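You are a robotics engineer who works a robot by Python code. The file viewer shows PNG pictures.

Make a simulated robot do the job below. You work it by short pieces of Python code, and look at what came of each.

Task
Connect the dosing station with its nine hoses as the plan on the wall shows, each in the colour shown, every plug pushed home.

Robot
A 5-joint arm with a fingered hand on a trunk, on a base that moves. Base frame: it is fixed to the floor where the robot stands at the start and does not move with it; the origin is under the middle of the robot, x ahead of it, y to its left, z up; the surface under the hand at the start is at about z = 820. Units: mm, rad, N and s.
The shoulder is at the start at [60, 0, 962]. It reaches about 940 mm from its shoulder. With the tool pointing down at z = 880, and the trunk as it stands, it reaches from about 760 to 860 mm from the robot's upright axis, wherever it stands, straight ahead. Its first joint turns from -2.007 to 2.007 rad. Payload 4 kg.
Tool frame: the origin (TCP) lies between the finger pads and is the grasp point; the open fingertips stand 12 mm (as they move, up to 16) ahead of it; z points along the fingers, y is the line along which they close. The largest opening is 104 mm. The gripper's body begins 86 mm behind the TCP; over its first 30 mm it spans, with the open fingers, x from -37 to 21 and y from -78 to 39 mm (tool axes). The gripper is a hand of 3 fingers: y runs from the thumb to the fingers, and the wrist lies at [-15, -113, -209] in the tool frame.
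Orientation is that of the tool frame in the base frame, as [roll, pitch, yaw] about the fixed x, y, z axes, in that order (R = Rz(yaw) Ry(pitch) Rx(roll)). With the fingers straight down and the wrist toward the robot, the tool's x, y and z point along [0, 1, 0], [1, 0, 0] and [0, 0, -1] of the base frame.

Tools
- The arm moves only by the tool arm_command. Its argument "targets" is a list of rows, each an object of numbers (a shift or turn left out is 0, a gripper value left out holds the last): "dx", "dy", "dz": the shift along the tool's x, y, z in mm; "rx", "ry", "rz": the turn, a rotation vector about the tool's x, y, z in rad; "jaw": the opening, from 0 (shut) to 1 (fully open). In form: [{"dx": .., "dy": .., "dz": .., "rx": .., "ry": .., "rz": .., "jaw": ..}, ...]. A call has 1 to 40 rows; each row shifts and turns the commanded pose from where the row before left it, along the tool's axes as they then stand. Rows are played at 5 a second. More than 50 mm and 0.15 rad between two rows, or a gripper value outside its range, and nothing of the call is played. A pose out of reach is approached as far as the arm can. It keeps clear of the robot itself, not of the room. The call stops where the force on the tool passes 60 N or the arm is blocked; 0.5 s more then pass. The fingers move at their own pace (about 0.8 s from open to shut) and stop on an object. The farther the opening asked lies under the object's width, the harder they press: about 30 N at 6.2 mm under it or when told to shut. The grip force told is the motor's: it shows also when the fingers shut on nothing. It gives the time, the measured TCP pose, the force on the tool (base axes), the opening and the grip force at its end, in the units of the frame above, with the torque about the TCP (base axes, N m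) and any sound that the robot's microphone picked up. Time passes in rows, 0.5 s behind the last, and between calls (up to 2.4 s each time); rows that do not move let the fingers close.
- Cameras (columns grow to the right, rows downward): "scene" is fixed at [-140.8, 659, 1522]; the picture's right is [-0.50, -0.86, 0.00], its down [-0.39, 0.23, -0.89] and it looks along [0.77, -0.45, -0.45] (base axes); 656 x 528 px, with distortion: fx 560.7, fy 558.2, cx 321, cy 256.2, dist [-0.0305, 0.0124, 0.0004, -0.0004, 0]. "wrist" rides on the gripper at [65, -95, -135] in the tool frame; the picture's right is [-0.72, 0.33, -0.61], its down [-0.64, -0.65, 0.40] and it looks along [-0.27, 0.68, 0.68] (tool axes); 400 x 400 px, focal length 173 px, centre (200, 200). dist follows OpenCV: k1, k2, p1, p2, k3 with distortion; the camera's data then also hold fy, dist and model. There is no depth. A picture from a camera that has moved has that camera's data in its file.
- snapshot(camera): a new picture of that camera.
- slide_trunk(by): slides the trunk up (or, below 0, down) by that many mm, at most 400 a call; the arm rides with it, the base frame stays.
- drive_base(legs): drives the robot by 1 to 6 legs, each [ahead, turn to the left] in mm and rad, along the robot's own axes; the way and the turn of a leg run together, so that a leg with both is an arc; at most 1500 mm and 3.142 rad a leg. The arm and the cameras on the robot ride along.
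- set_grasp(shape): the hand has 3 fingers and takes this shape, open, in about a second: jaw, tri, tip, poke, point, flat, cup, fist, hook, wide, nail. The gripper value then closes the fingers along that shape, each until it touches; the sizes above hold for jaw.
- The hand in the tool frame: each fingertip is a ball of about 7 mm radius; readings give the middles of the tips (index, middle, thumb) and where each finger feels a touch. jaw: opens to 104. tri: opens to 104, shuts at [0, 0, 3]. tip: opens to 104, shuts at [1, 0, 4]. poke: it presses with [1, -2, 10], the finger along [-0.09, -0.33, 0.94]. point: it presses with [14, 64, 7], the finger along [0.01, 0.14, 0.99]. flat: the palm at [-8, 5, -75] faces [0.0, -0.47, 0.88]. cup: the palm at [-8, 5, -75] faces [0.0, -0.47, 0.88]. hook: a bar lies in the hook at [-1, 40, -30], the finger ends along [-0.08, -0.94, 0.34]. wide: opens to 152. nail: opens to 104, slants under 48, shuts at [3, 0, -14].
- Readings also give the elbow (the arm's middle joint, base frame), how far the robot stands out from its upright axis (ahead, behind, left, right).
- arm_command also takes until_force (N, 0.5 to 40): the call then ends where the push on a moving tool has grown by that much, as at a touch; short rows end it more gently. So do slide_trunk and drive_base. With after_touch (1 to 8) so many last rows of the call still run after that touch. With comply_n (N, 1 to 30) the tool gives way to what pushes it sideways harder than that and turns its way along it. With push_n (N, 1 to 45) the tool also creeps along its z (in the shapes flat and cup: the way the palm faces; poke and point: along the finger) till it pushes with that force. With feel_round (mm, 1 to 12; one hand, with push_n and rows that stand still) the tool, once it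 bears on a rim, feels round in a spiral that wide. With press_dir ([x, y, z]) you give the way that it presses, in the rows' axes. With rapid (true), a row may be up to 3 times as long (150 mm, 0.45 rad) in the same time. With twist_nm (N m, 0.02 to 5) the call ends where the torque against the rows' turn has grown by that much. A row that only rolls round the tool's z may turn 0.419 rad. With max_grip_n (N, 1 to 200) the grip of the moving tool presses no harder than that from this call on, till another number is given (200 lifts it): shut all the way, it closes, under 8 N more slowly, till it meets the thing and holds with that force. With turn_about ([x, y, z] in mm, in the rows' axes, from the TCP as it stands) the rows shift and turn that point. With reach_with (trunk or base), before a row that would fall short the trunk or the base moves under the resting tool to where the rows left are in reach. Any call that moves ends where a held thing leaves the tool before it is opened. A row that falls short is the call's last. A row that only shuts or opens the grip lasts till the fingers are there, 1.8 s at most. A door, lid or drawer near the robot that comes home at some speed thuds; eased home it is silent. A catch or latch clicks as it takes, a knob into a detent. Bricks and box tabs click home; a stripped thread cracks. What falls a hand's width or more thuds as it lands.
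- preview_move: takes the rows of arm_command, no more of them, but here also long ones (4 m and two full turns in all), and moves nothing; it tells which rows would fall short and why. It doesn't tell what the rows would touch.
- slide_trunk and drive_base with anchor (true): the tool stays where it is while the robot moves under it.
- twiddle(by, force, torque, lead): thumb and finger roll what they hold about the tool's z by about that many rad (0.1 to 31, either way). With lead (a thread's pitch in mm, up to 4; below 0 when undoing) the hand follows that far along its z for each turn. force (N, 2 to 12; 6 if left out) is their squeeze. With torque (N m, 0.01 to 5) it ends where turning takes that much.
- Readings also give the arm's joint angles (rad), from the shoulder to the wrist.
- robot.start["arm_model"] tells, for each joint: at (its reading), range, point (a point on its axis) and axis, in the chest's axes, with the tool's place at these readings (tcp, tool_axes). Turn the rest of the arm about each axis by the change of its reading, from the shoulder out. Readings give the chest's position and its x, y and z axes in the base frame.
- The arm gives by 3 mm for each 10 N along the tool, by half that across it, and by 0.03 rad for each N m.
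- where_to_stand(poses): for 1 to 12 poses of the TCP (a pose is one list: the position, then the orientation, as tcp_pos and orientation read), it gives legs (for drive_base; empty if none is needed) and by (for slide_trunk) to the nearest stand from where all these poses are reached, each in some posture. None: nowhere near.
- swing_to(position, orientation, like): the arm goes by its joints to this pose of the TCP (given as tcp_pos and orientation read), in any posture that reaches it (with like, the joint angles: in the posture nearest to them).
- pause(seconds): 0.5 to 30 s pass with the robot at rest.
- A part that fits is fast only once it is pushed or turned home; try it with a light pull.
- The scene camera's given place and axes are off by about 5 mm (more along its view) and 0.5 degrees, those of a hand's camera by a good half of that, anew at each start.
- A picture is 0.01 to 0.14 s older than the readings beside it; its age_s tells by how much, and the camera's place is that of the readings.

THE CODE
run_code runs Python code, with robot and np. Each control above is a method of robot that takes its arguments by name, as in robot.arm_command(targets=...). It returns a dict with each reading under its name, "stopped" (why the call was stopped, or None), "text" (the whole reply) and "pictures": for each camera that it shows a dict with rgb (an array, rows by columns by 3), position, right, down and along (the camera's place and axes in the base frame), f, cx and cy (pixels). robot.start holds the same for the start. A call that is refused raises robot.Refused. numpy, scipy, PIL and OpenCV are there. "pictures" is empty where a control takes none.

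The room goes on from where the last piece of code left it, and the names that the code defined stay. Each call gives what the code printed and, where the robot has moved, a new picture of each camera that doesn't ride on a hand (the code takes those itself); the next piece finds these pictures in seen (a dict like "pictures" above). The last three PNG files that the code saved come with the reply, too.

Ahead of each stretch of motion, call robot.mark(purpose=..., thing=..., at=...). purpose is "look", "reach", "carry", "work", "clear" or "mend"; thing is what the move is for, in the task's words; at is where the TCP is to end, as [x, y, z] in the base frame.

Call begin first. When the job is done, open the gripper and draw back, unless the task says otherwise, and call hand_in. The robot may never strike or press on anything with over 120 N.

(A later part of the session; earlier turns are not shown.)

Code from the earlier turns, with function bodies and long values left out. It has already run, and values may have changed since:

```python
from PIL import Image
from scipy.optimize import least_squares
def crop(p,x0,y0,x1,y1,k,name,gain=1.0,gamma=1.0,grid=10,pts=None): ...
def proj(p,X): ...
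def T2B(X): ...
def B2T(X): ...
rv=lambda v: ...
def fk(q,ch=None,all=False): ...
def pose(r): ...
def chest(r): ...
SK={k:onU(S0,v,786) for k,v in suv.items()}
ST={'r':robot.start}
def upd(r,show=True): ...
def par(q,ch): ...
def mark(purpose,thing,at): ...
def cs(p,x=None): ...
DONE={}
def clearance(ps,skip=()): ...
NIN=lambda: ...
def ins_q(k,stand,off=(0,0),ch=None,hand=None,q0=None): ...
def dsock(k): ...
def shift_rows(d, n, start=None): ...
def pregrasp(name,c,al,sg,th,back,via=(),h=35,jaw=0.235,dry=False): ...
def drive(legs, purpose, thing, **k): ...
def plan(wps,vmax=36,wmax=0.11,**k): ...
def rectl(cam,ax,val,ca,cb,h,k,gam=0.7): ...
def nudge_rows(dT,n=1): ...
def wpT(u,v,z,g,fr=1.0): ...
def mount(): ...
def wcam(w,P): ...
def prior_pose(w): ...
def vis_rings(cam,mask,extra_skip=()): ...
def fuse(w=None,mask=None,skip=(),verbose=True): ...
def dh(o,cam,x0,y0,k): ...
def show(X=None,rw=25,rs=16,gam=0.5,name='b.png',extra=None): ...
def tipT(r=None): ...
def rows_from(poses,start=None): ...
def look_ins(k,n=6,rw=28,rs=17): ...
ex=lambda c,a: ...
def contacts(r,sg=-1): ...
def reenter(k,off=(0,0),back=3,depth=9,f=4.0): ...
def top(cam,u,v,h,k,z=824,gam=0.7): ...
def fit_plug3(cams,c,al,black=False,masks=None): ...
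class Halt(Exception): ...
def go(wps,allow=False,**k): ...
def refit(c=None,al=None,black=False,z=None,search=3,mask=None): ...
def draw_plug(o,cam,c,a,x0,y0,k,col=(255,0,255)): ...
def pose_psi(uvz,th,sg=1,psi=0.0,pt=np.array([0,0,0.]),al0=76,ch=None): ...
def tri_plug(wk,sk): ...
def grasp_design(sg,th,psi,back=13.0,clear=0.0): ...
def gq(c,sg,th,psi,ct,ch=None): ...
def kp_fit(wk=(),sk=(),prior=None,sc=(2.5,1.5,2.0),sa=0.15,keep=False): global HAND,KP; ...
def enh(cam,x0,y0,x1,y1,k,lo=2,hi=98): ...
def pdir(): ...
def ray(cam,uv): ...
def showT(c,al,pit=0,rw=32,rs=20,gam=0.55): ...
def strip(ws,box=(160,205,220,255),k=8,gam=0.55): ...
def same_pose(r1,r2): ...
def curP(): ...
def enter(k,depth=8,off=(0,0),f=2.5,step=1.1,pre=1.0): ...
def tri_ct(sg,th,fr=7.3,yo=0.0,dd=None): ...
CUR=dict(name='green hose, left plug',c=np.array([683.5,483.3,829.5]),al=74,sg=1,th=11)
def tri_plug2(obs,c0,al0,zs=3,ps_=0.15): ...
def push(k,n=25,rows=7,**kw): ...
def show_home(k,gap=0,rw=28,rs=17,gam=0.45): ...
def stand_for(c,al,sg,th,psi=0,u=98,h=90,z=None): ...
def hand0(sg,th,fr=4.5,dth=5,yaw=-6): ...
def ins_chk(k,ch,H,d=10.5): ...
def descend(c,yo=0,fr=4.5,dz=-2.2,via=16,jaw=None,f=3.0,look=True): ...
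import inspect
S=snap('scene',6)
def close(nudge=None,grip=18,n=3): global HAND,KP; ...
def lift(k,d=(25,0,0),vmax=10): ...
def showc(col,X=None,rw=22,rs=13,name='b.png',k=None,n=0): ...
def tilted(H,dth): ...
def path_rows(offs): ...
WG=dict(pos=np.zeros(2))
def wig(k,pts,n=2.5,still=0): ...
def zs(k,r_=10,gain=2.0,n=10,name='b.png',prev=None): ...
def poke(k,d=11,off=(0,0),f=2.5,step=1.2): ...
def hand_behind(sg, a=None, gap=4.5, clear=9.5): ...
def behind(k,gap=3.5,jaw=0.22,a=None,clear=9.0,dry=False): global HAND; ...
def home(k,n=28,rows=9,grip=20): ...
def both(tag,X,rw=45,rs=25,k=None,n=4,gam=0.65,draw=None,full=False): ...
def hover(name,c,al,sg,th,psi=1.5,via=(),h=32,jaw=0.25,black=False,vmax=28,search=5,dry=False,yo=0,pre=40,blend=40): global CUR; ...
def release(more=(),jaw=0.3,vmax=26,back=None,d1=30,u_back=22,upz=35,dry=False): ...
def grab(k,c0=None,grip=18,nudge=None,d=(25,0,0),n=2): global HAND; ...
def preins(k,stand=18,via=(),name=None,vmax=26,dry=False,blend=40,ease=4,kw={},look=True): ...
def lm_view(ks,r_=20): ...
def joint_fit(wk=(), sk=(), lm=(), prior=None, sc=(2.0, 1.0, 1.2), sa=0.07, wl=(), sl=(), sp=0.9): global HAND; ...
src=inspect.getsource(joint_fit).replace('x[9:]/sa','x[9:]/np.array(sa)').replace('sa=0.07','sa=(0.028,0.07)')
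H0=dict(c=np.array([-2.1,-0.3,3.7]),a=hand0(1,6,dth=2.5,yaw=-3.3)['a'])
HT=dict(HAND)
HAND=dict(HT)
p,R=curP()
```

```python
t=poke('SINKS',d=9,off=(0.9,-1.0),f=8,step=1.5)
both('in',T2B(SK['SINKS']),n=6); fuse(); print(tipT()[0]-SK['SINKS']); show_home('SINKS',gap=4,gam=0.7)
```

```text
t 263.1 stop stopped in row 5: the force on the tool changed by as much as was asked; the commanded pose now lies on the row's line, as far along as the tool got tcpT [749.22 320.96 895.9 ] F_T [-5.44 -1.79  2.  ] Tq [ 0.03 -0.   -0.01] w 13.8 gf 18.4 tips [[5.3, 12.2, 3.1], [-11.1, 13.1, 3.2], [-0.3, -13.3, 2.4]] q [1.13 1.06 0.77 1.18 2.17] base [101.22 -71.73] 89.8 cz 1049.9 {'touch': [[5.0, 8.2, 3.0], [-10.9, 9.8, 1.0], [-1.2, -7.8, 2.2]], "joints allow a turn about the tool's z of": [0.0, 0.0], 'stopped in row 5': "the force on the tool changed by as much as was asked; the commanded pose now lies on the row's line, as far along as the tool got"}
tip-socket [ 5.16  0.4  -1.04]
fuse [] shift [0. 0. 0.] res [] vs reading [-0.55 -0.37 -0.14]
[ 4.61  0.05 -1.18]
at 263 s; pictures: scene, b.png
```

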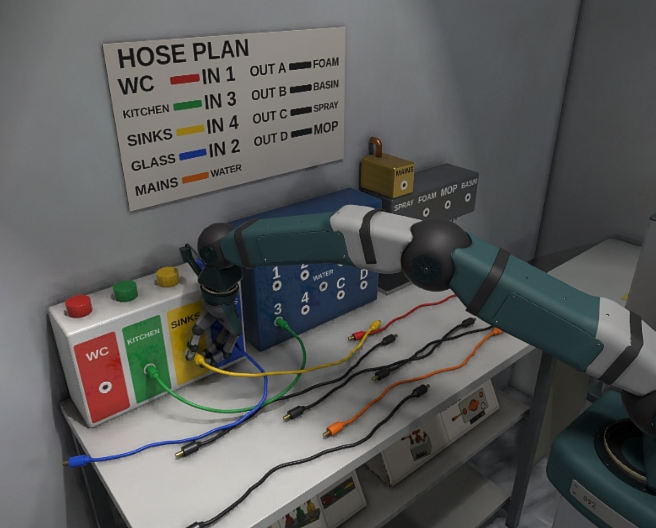

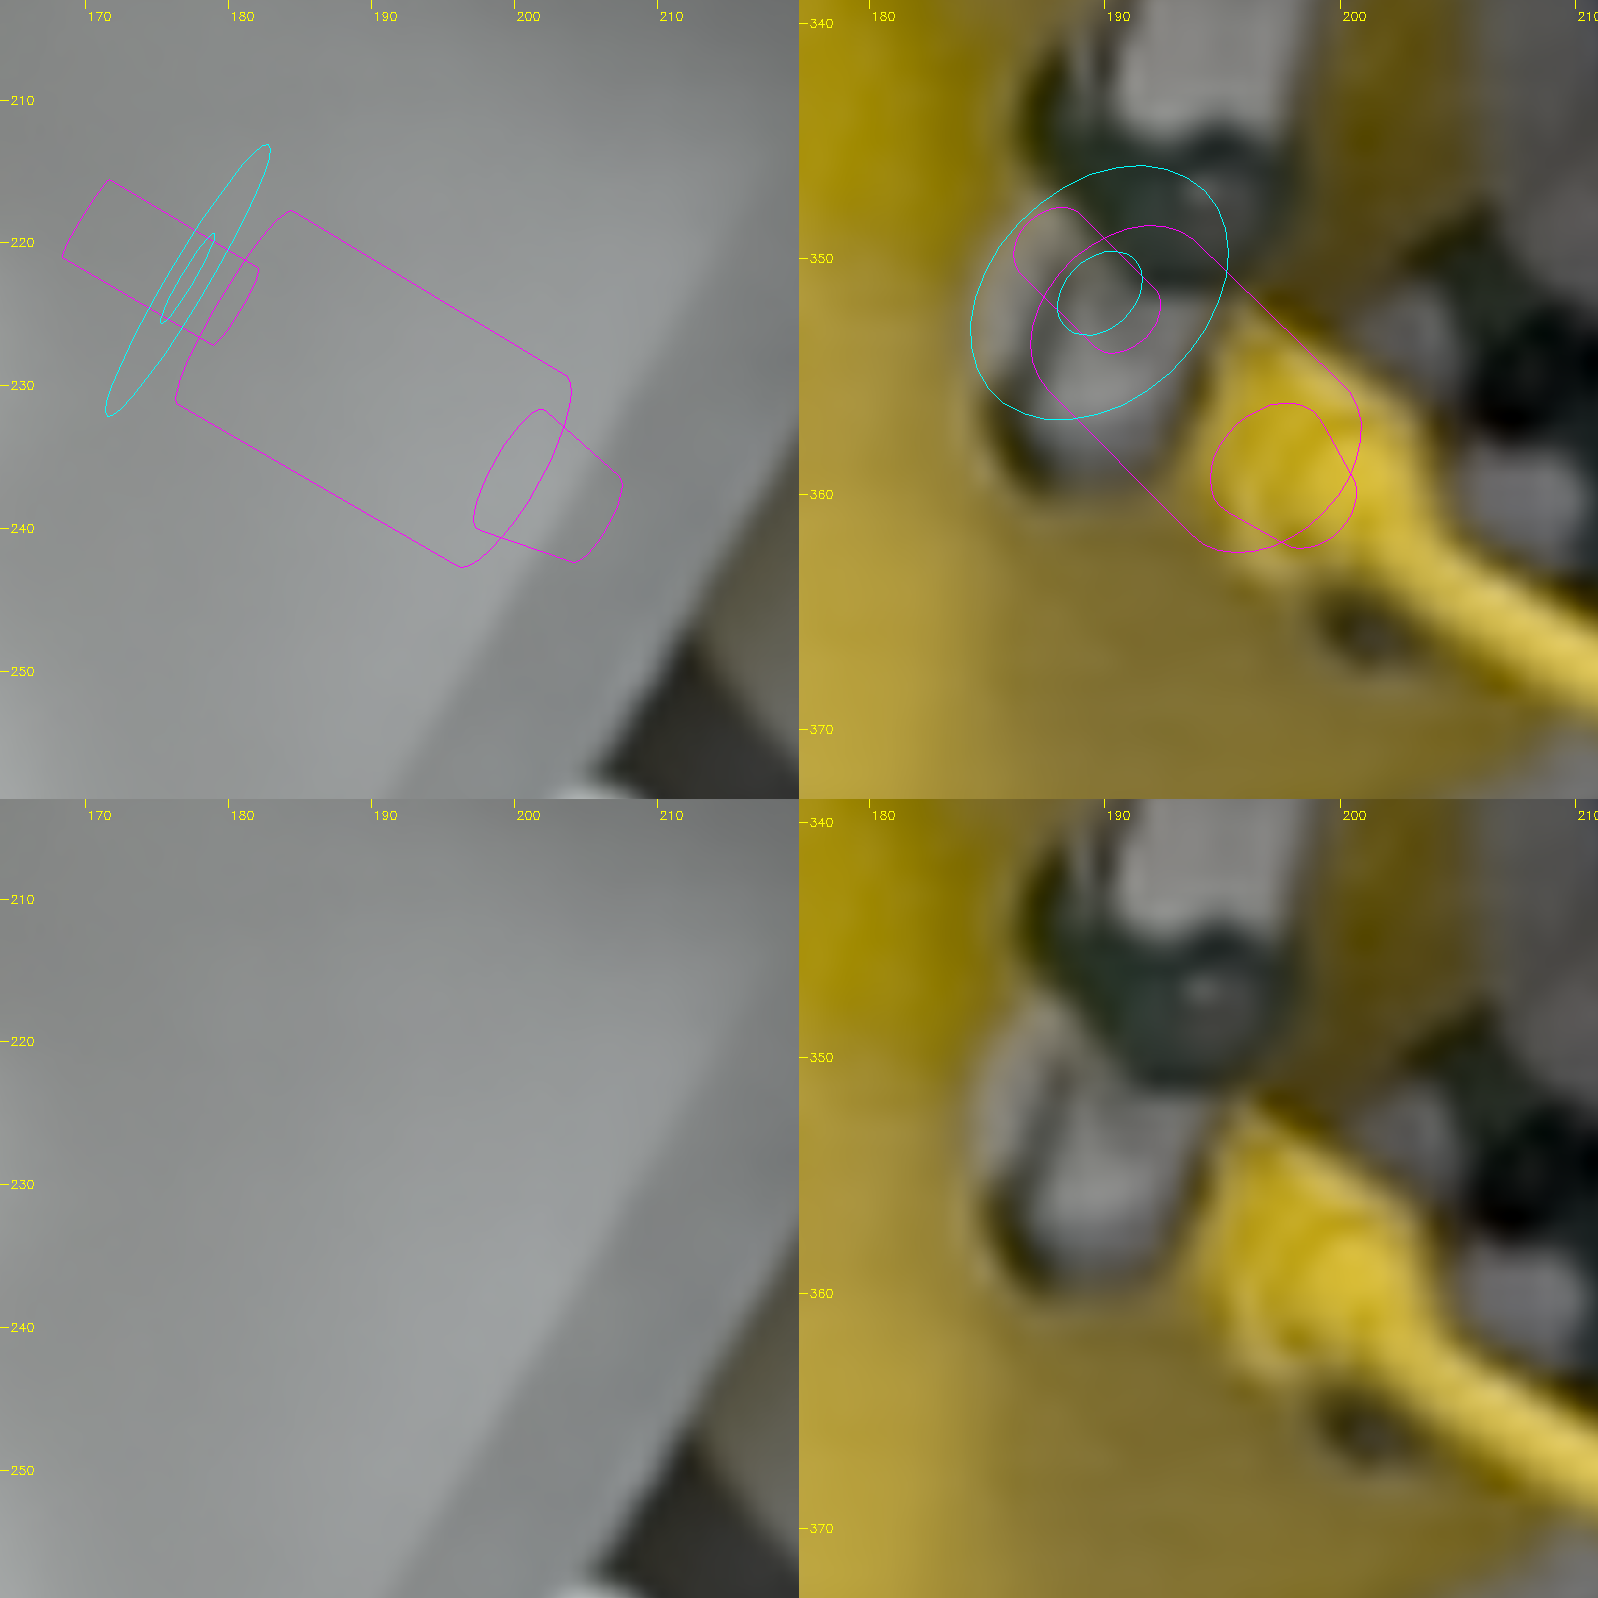

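```python
WG['pos']=np.zeros(2); t=wig('SINKS',[(-0.6,0.7),(-1.2,1.4),(-1.7,1.9)],n=4,still=2)
both('in',T2B(SK['SINKS']),n=6); fuse(); print(tipT()[0]-SK['SINKS']); show_home('SINKS',gap=4,gam=0.7)
```

```text
t 264.2 stop None tcpT [749.58 319.99 898.5 ] F_T [-5.54  0.15  0.4 ] Tq [-0.    0.05  0.06] w 13.4 gf 17.4 tips [[6.2, 13.5, 3.5], [-11.1, 13.1, 3.2], [-0.1, -12.8, 1.8]] q [1.13 1.06 0.78 1.18 2.17] base [101.22 -71.73] 89.8 cz 1049.9 {'mean force': [-4.16, -0.1, 0.5], 'touch': [[5.7, 7.7, 3.4], [-11.5, 8.8, 0.0], [0.0, -7.6, 1.9]], "joints allow a turn about the tool's z of": [0.0, 0.0]}
tip-socket [ 5.52 -0.54  1.56]
fuse [] shift [0. 0. 0.] res [] vs reading [-1.26  0.61 -1.06]
[4.25 0.1  0.49]
at 264 s; pictures: scene, b.png
```

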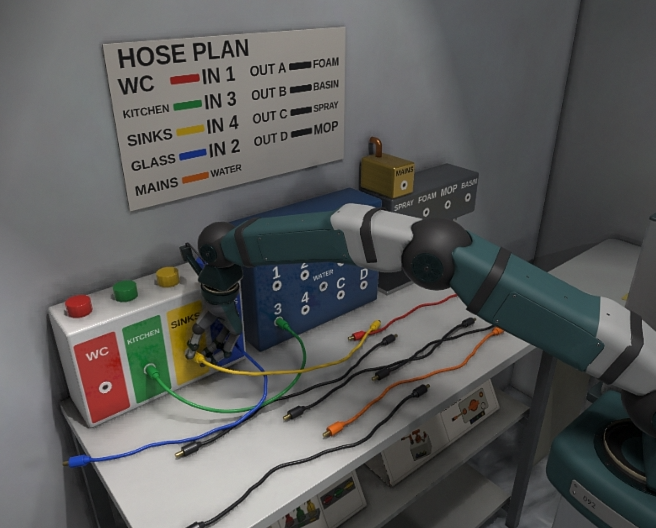

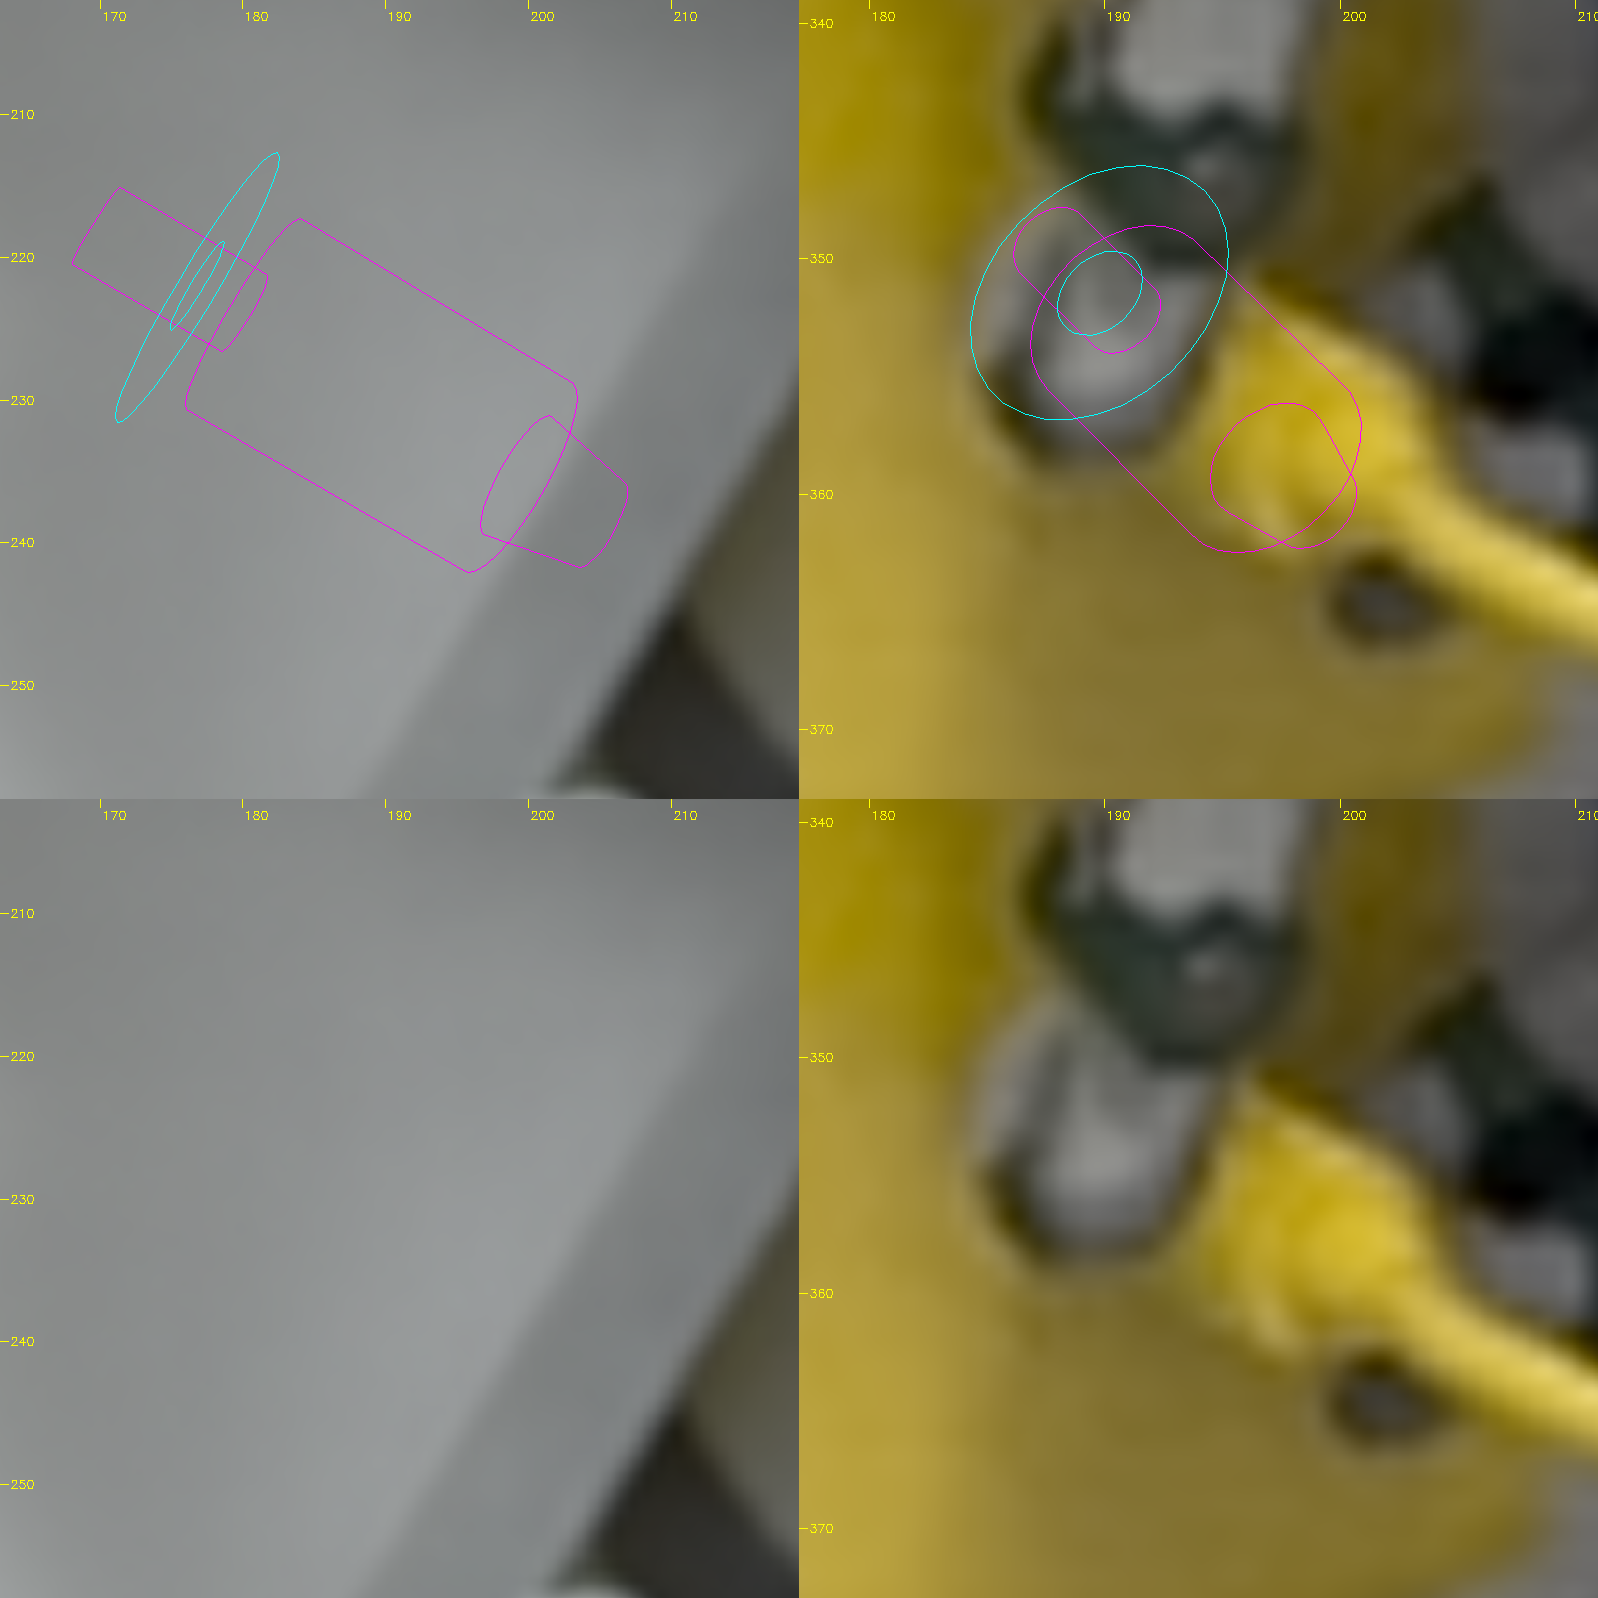

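```python
mark('mend','yellow plug at SINKS',pose(ST['r'])[0]-NIN()*19)
r=upd(robot.arm_command(targets=shift_rows(-NIN()*20,4))); look_ins('SINKS',n=8); lm_view(['KITCHEN','GLASS']); p,R=curP(); show(p+R@(HAND['c']+8*HAND['a']),rw=28,rs=17,gam=0.65,extra=dsock('SINKS'))
```

```text
t 265.4 stop None tcpT [730.91 320.35 897.  ] F_T [ 0.24 -0.44 -0.1 ] Tq [-0.01 -0.02  0.  ] w 13.0 gf 18.6 tips [[6.2, 13.5, 3.5], [-10.7, 12.3, 3.1], [1.7, -12.9, 1.8]] q [1.12 0.97 0.94 1.1  2.18] base [101.22 -71.73] 89.8 cz 1049.9 {'touch': [[6.4, 9.9, 4.0], [-10.1, 7.9, 0.9], [2.0, -8.0, 2.4]], "joints allow a turn about the tool's z of": [0.0, 0.0]}
fuse [] shift [0. 0. 0.] res [] vs reading [-1.06 -0.17  0.85]
tip-socket [-14.21  -0.35   0.9 ] [-1.23  0.89]
at 267 s; pictures: scene, c.png, b.png
```

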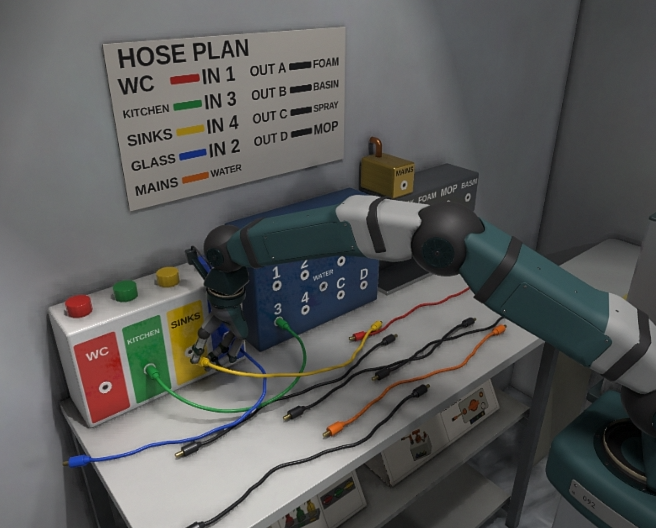

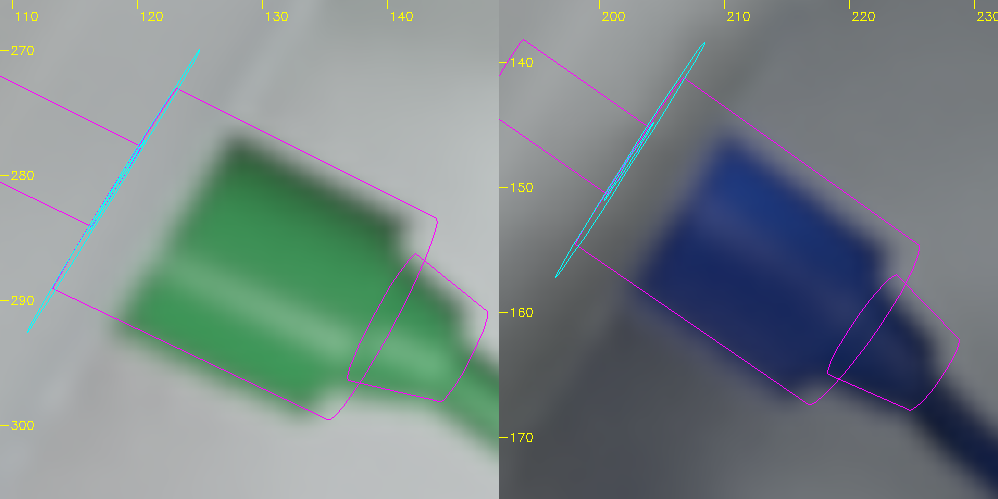

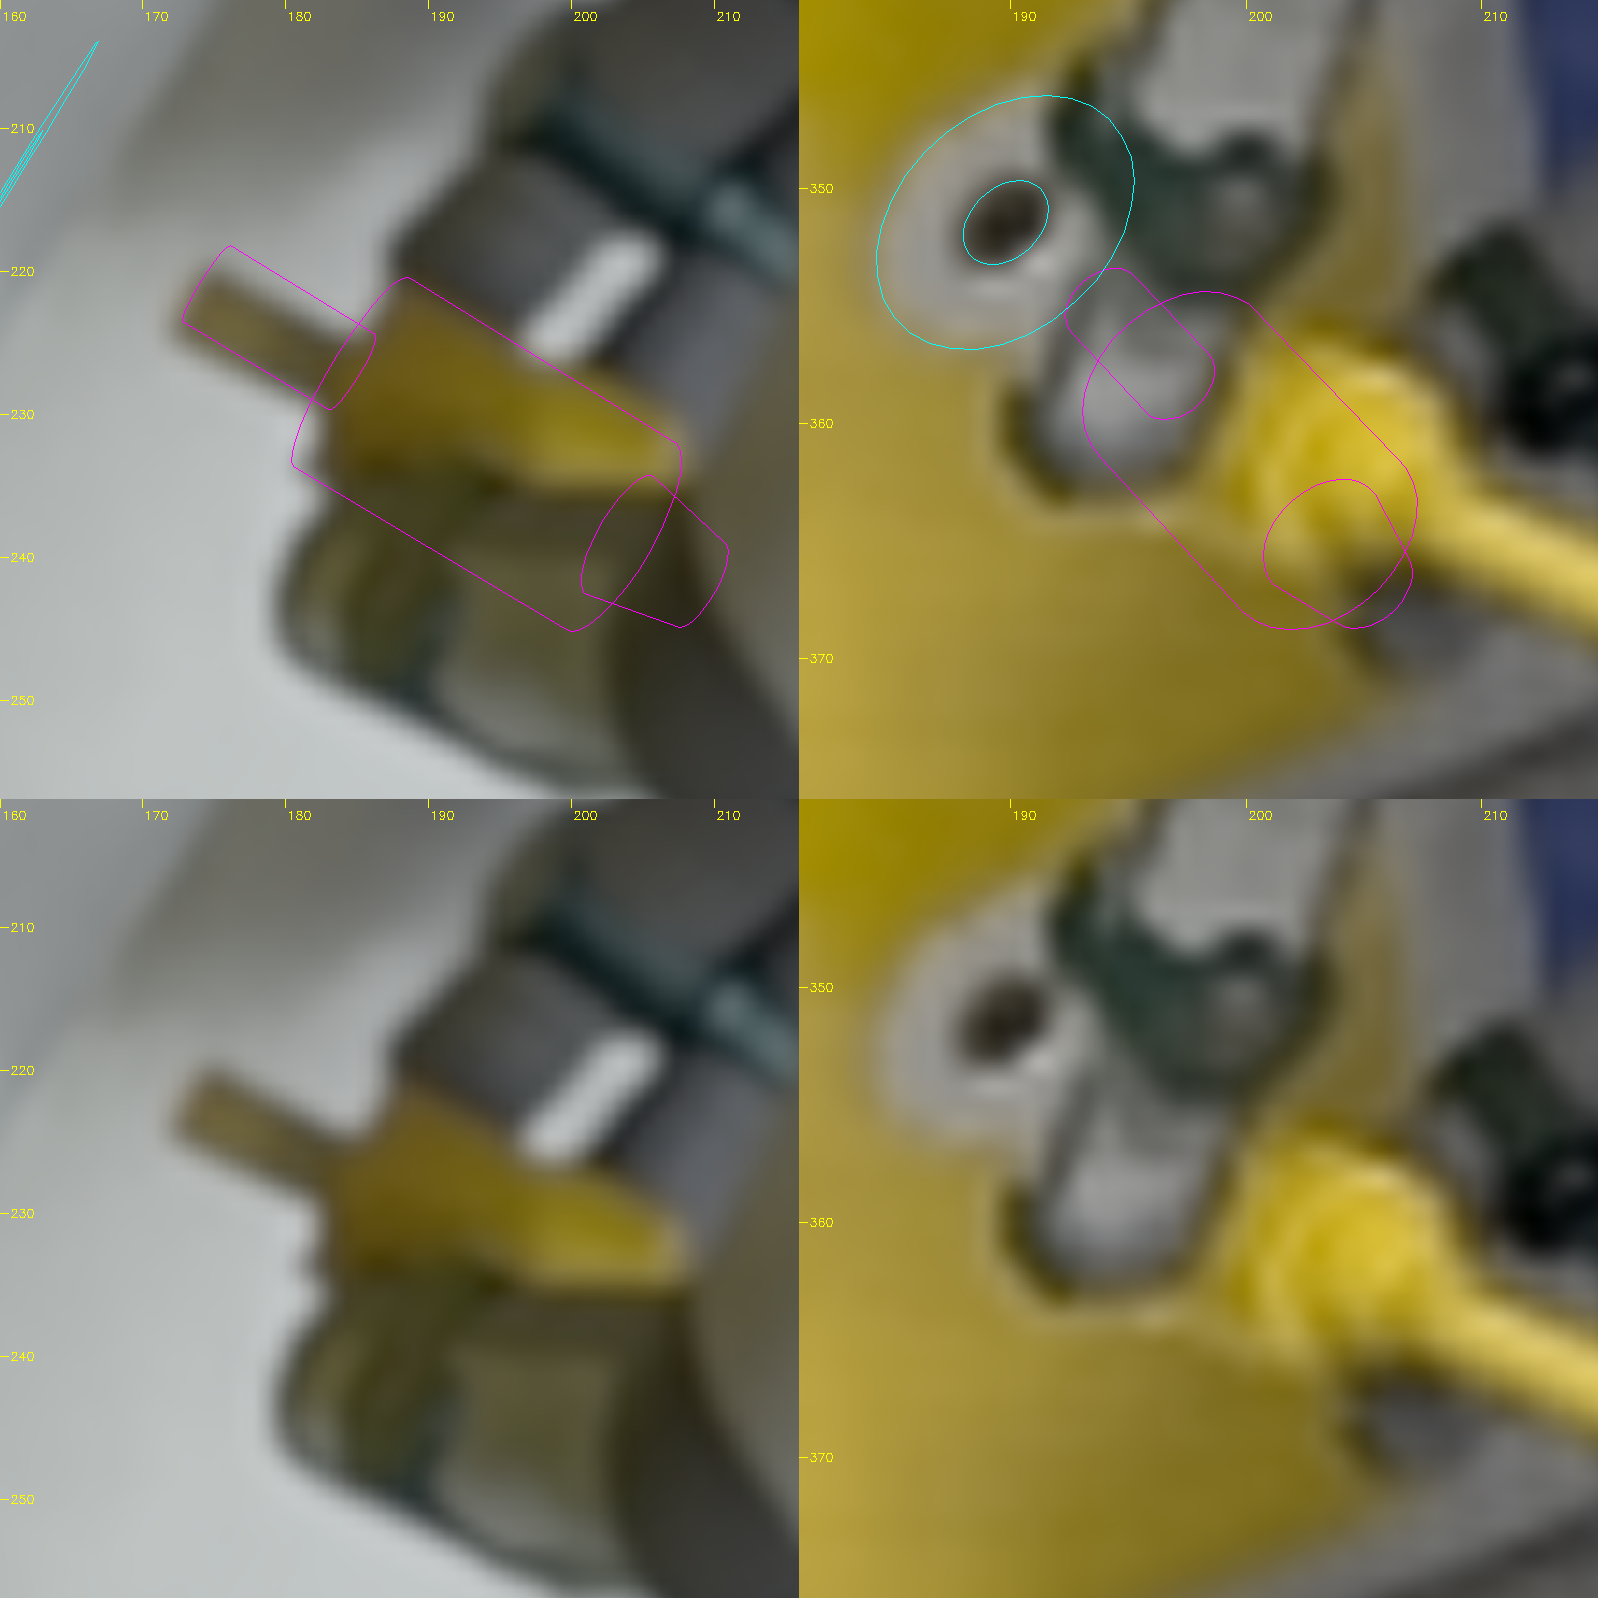

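```python
H0=dict(c=np.array([-1.3,0,1.5]),a=hand0(1,6,dth=12,yaw=2)['a'])
joint_fit(wk=[(21.3,(174.9,223.4),0.5),(12,(184.6,227.8),0.6)],wl=[(-10,(203.0,236.8),0.8)],sk=[(-12,(204.3,361.7),0.4),(-19.5,(207.5,363.2),0.5)],
  lm=[('KITCHEN',-12,(137.5,291.3),0.6),('GLASS',-12,(219.0,161.25),0.6)],prior=H0,sa=(0.06,0.12),sc=(2,1,2))
p,R=curP(); show(p+R@(HAND['c']+8*HAND['a']),rw=28,rs=17,gam=0.65,extra=dsock('SINKS'))
s=cs(ST['S']); crop(s,130,290,410,430,5,'c.png',gamma=0.8,grid=20);
```

```text
shift [-1.28 -1.07  0.54] c [-0.3  -1.13  1.09] theta 23.9 yaw -0.1 res [ 0.8  0.   0.7 -0.1  1.5  0.4 -1.7 -0.7  0.3  0.9  0.7 -1.  -0.3] tip sd [0.65 0.74 2.35]
tip-socket [-15.41   1.51  -2.71] [  6.75 -11.84]
at 267 s; pictures: b.png, c.png
```

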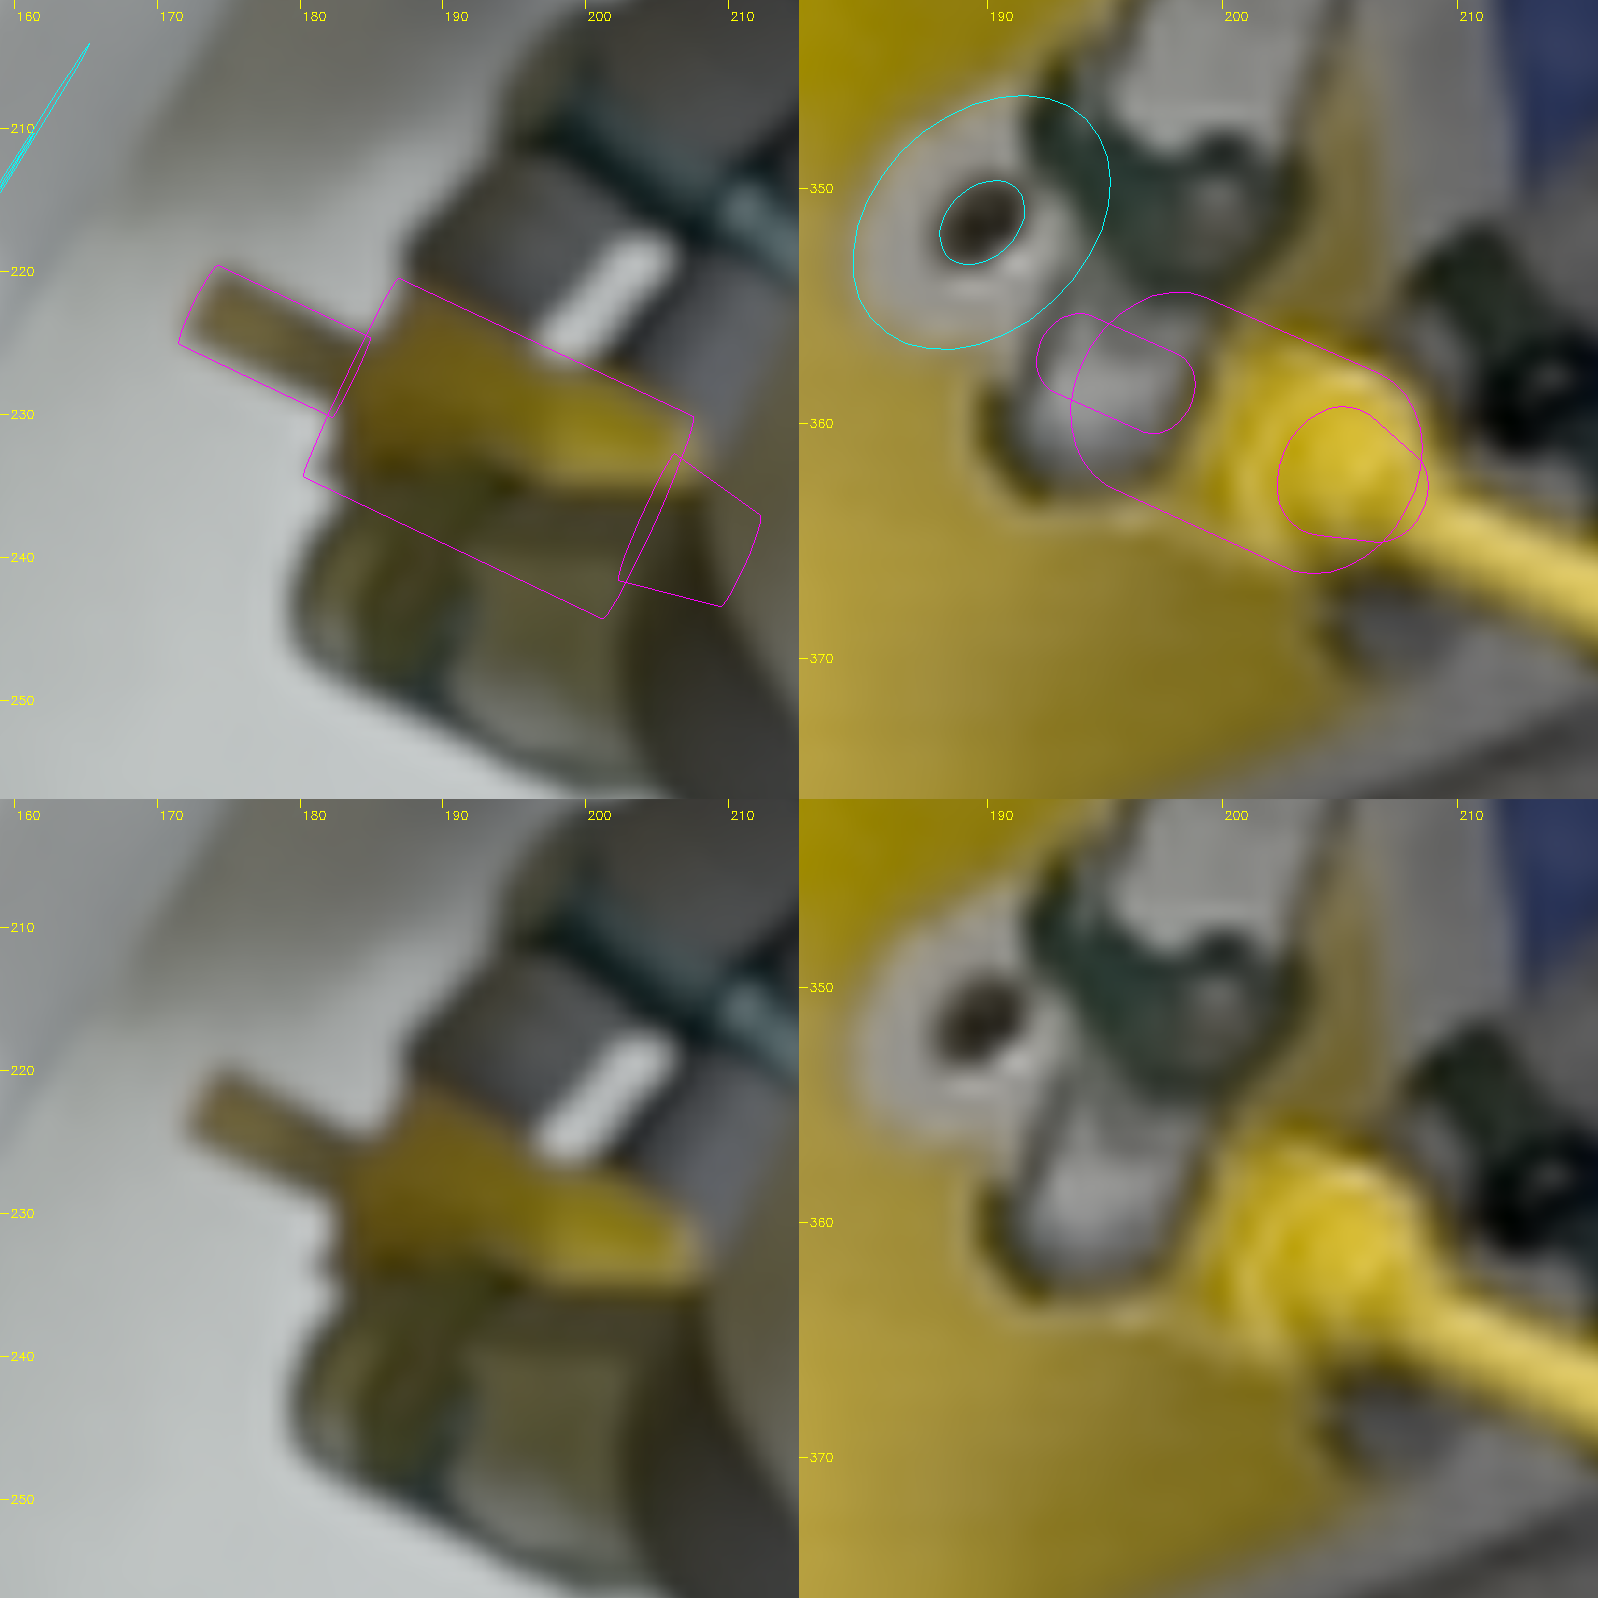

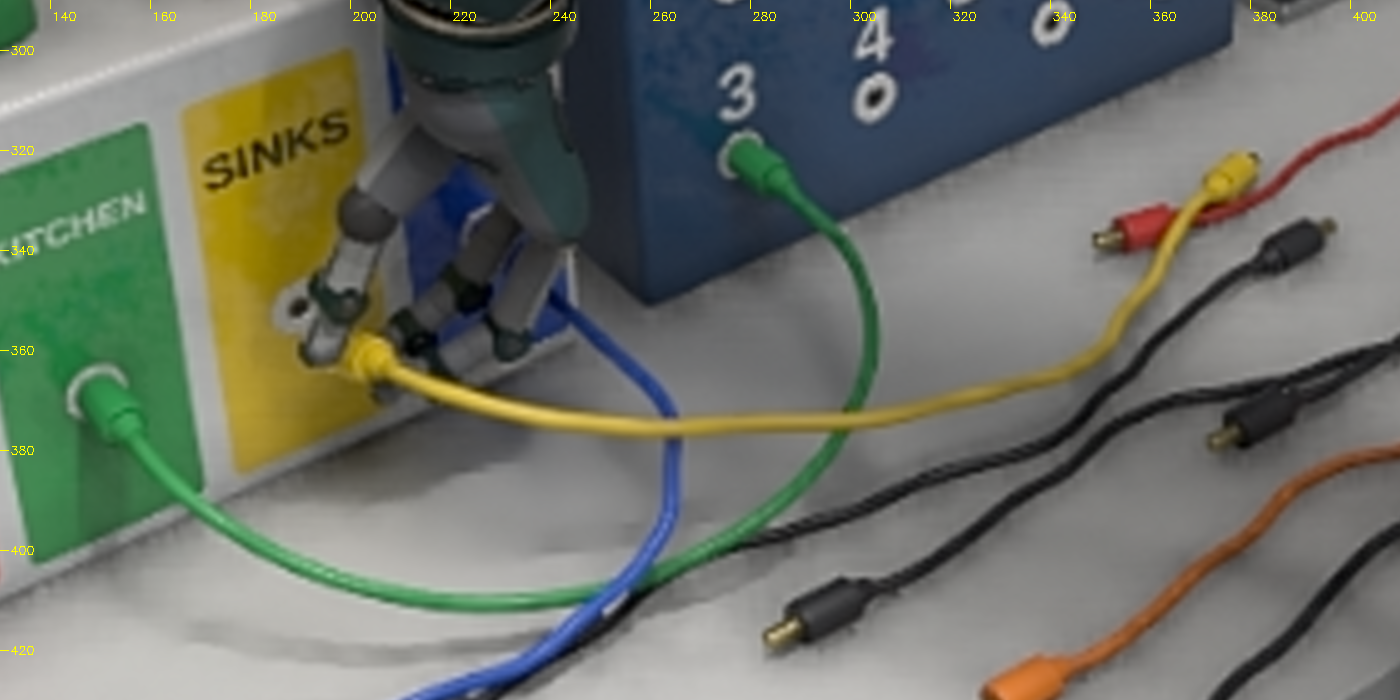

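```python
H0=dict(c=np.array([-1.0,-0.3,1.8]),a=hand0(1,6,dth=14,yaw=-1.5)['a'])
joint_fit(wk=[(21.3,(174.9,223.4),0.5),(12,(184.6,227.8),0.6)],wl=[(-10,(203.0,236.8),0.8)],sk=[(-12,(204.3,361.7),0.4),(-19.5,(207.5,363.4),0.6)],
  lm=[('KITCHEN',-12,(137.5,291.3),0.6),('GLASS',-12,(219.0,161.25),0.6)],prior=H0,sa=(0.03,0.12),sc=(2,1,2))
ch=chest(ST['r']); g=par(ins_q('SINKS',8),ch); qs,ps=plan([g],vmax=8,wmax=0.06,ease=1.5); print(len(qs),clearance(ps),clearance([fk(ins_q('SINKS',-10),ch)]))
mark('mend','yellow plug at SINKS',g[:3]); r=upd(robot.arm_command(targets=rows_from(ps),max_grip_n=24))
look_ins('SINKS',n=8); lm_view(['KITCHEN','GLASS']); p,R=curP(); show(p+R@(HAND['c']+12*HAND['a']),rw=28,rs=17,gam=0.65,extra=dsock('SINKS'))
```

```text
shift [-1.25 -1.04  0.56] c [-0.18 -1.36  0.77] theta 22.2 yaw -1.4 res [ 0.9 -0.   0.7 -0.1  1.2  0.4 -1.7 -0.7  0.3  0.9  0.8 -0.8 -0.3] tip sd [0.58 0.74 1.89]
tip-socket [-15.12   1.43  -1.33] [ 6.55 -9.69]
6 {'can': (20.3, 0), 'plug GLASS': (8.9, 6)} {'can': (2.3, 0), 'plug GLASS': (8.1, 7)}
t 268.5 stop None tcpT [734.94 321.55 894.1 ] F_T [-0.19 -0.58 -0.2 ] Tq [ 0.    0.01 -0.02] w 10.8 gf 24.1 tips [[8.5, 11.4, 3.9], [-11.8, 13.6, 3.3], [-1.2, -11.6, 2.4]] q [1.11 0.85 1.23 0.73 2.32] base [101.22 -71.73] 89.8 cz 1049.9 {'touch': [[6.9, 8.0, 3.7], [-11.0, 9.3, -0.3], [-0.4, -6.9, 1.7]], "joints allow a turn about the tool's z of": [0.0, 0.0]}
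fuse ['SINKS'] shift [-0.38  0.33  0.04] res [0.  0.1] vs reading [-0.45  0.9  -0.63]
tip-socket [-8.55  1.53 -1.67] [-0.48  0.06]
at 269 s; pictures: scene, c.png, b.png
```

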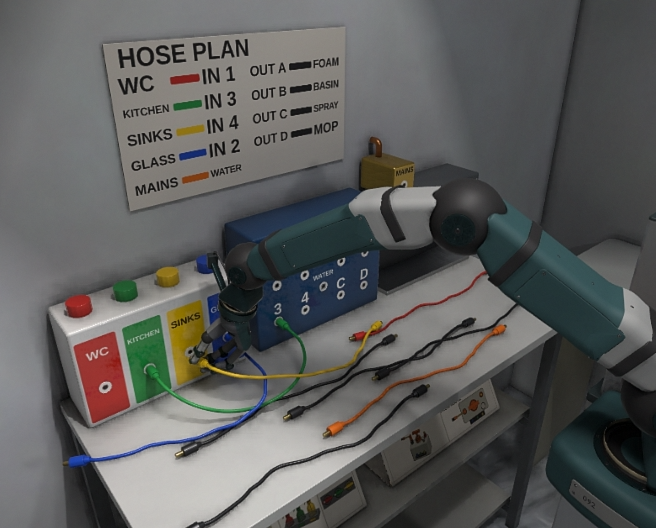

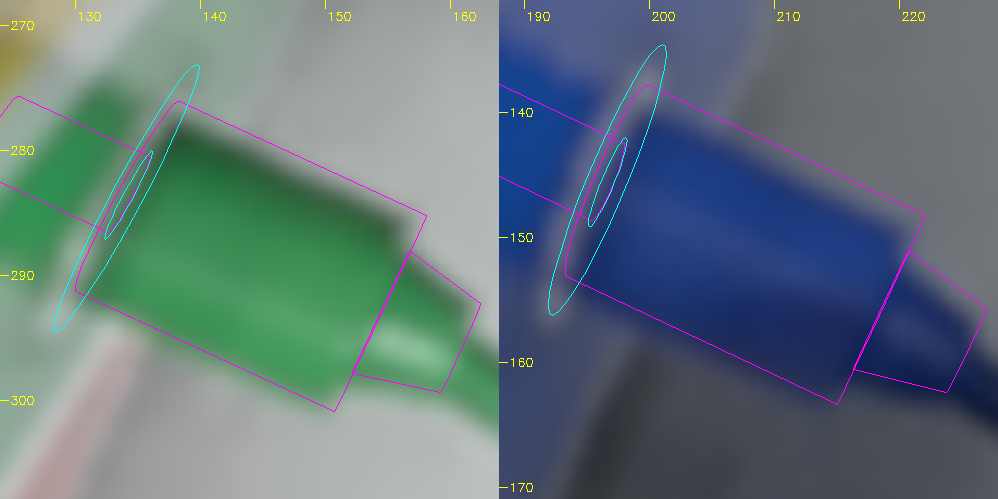

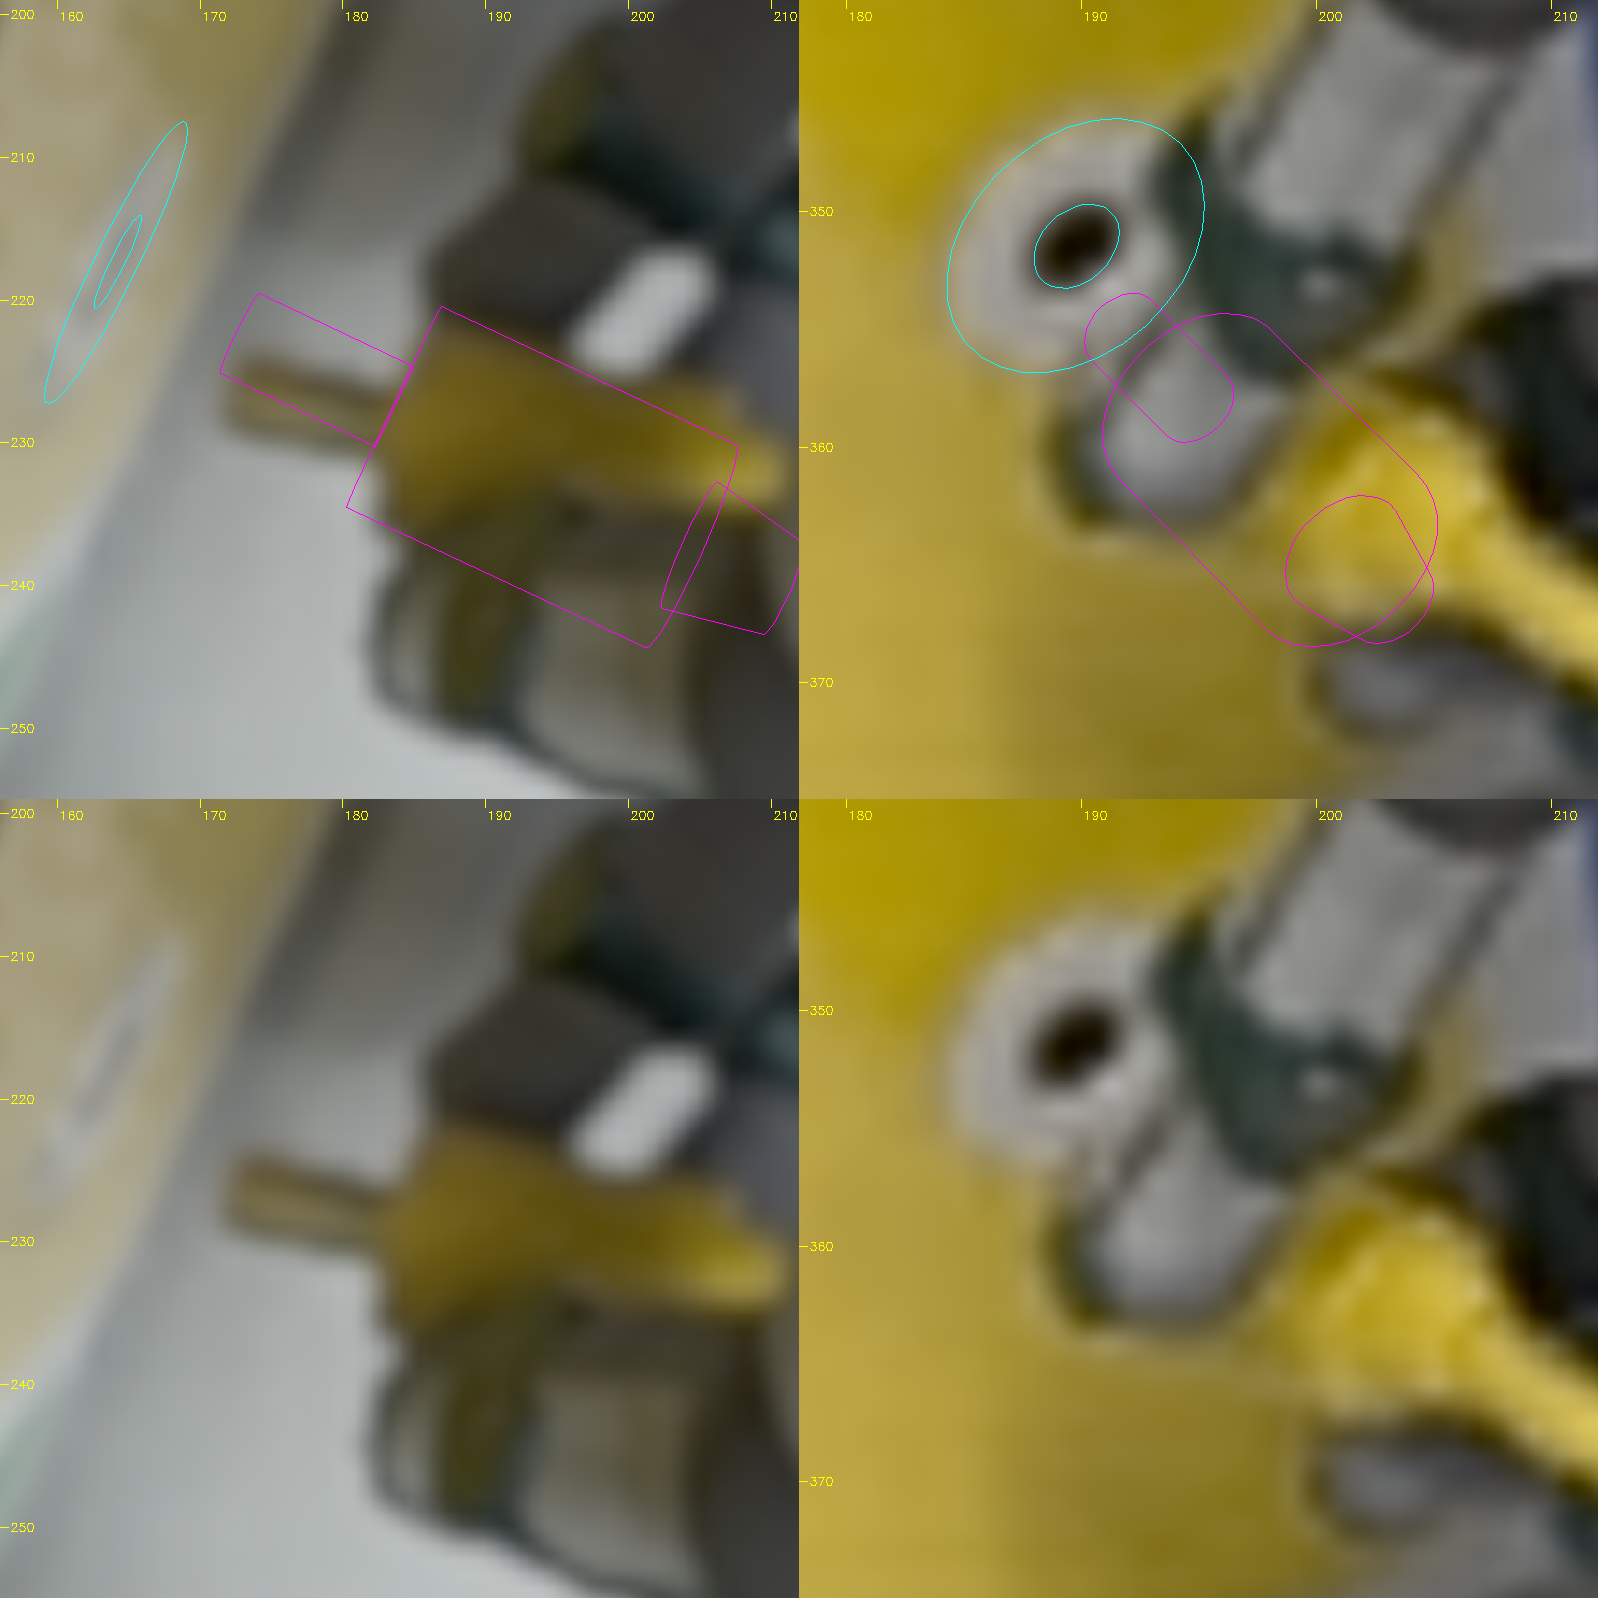

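```python
CUR['k']='SINKS'
both('z',T2B(SK['SINKS']),n=14); fuse()
s=ST['S']; ref=S['rgb']; x0,y0,x1,y1=182,346,210,370
g=np.median(s['rgb'][330:345,170:182].reshape(-1,3),0)/np.median(ref[330:345,170:182].reshape(-1,3),0); print(g)
d=(s['rgb']/(ref*g+5))*128
o1=crop(s,x0,y0,x1,y1,28,None,gamma=0.9,gain=1.5,grid=2); o2=crop(dict(rgb=d),x0,y0,x1,y1,28,None,gamma=1.5,gain=1.5,grid=2)
Image.fromarray(np.hstack([o1,o2])).save('b.png')
crop(ST['W'],155,205,215,250,20,'c.png',gamma=0.6,gain=1.3,grid=5);
```

```text
fuse [] shift [0. 0. 0.] res [] vs reading [-0.07  0.57 -0.66]
[0.96 0.94 0.17]
at 269 s; pictures: b.png, c.png
```

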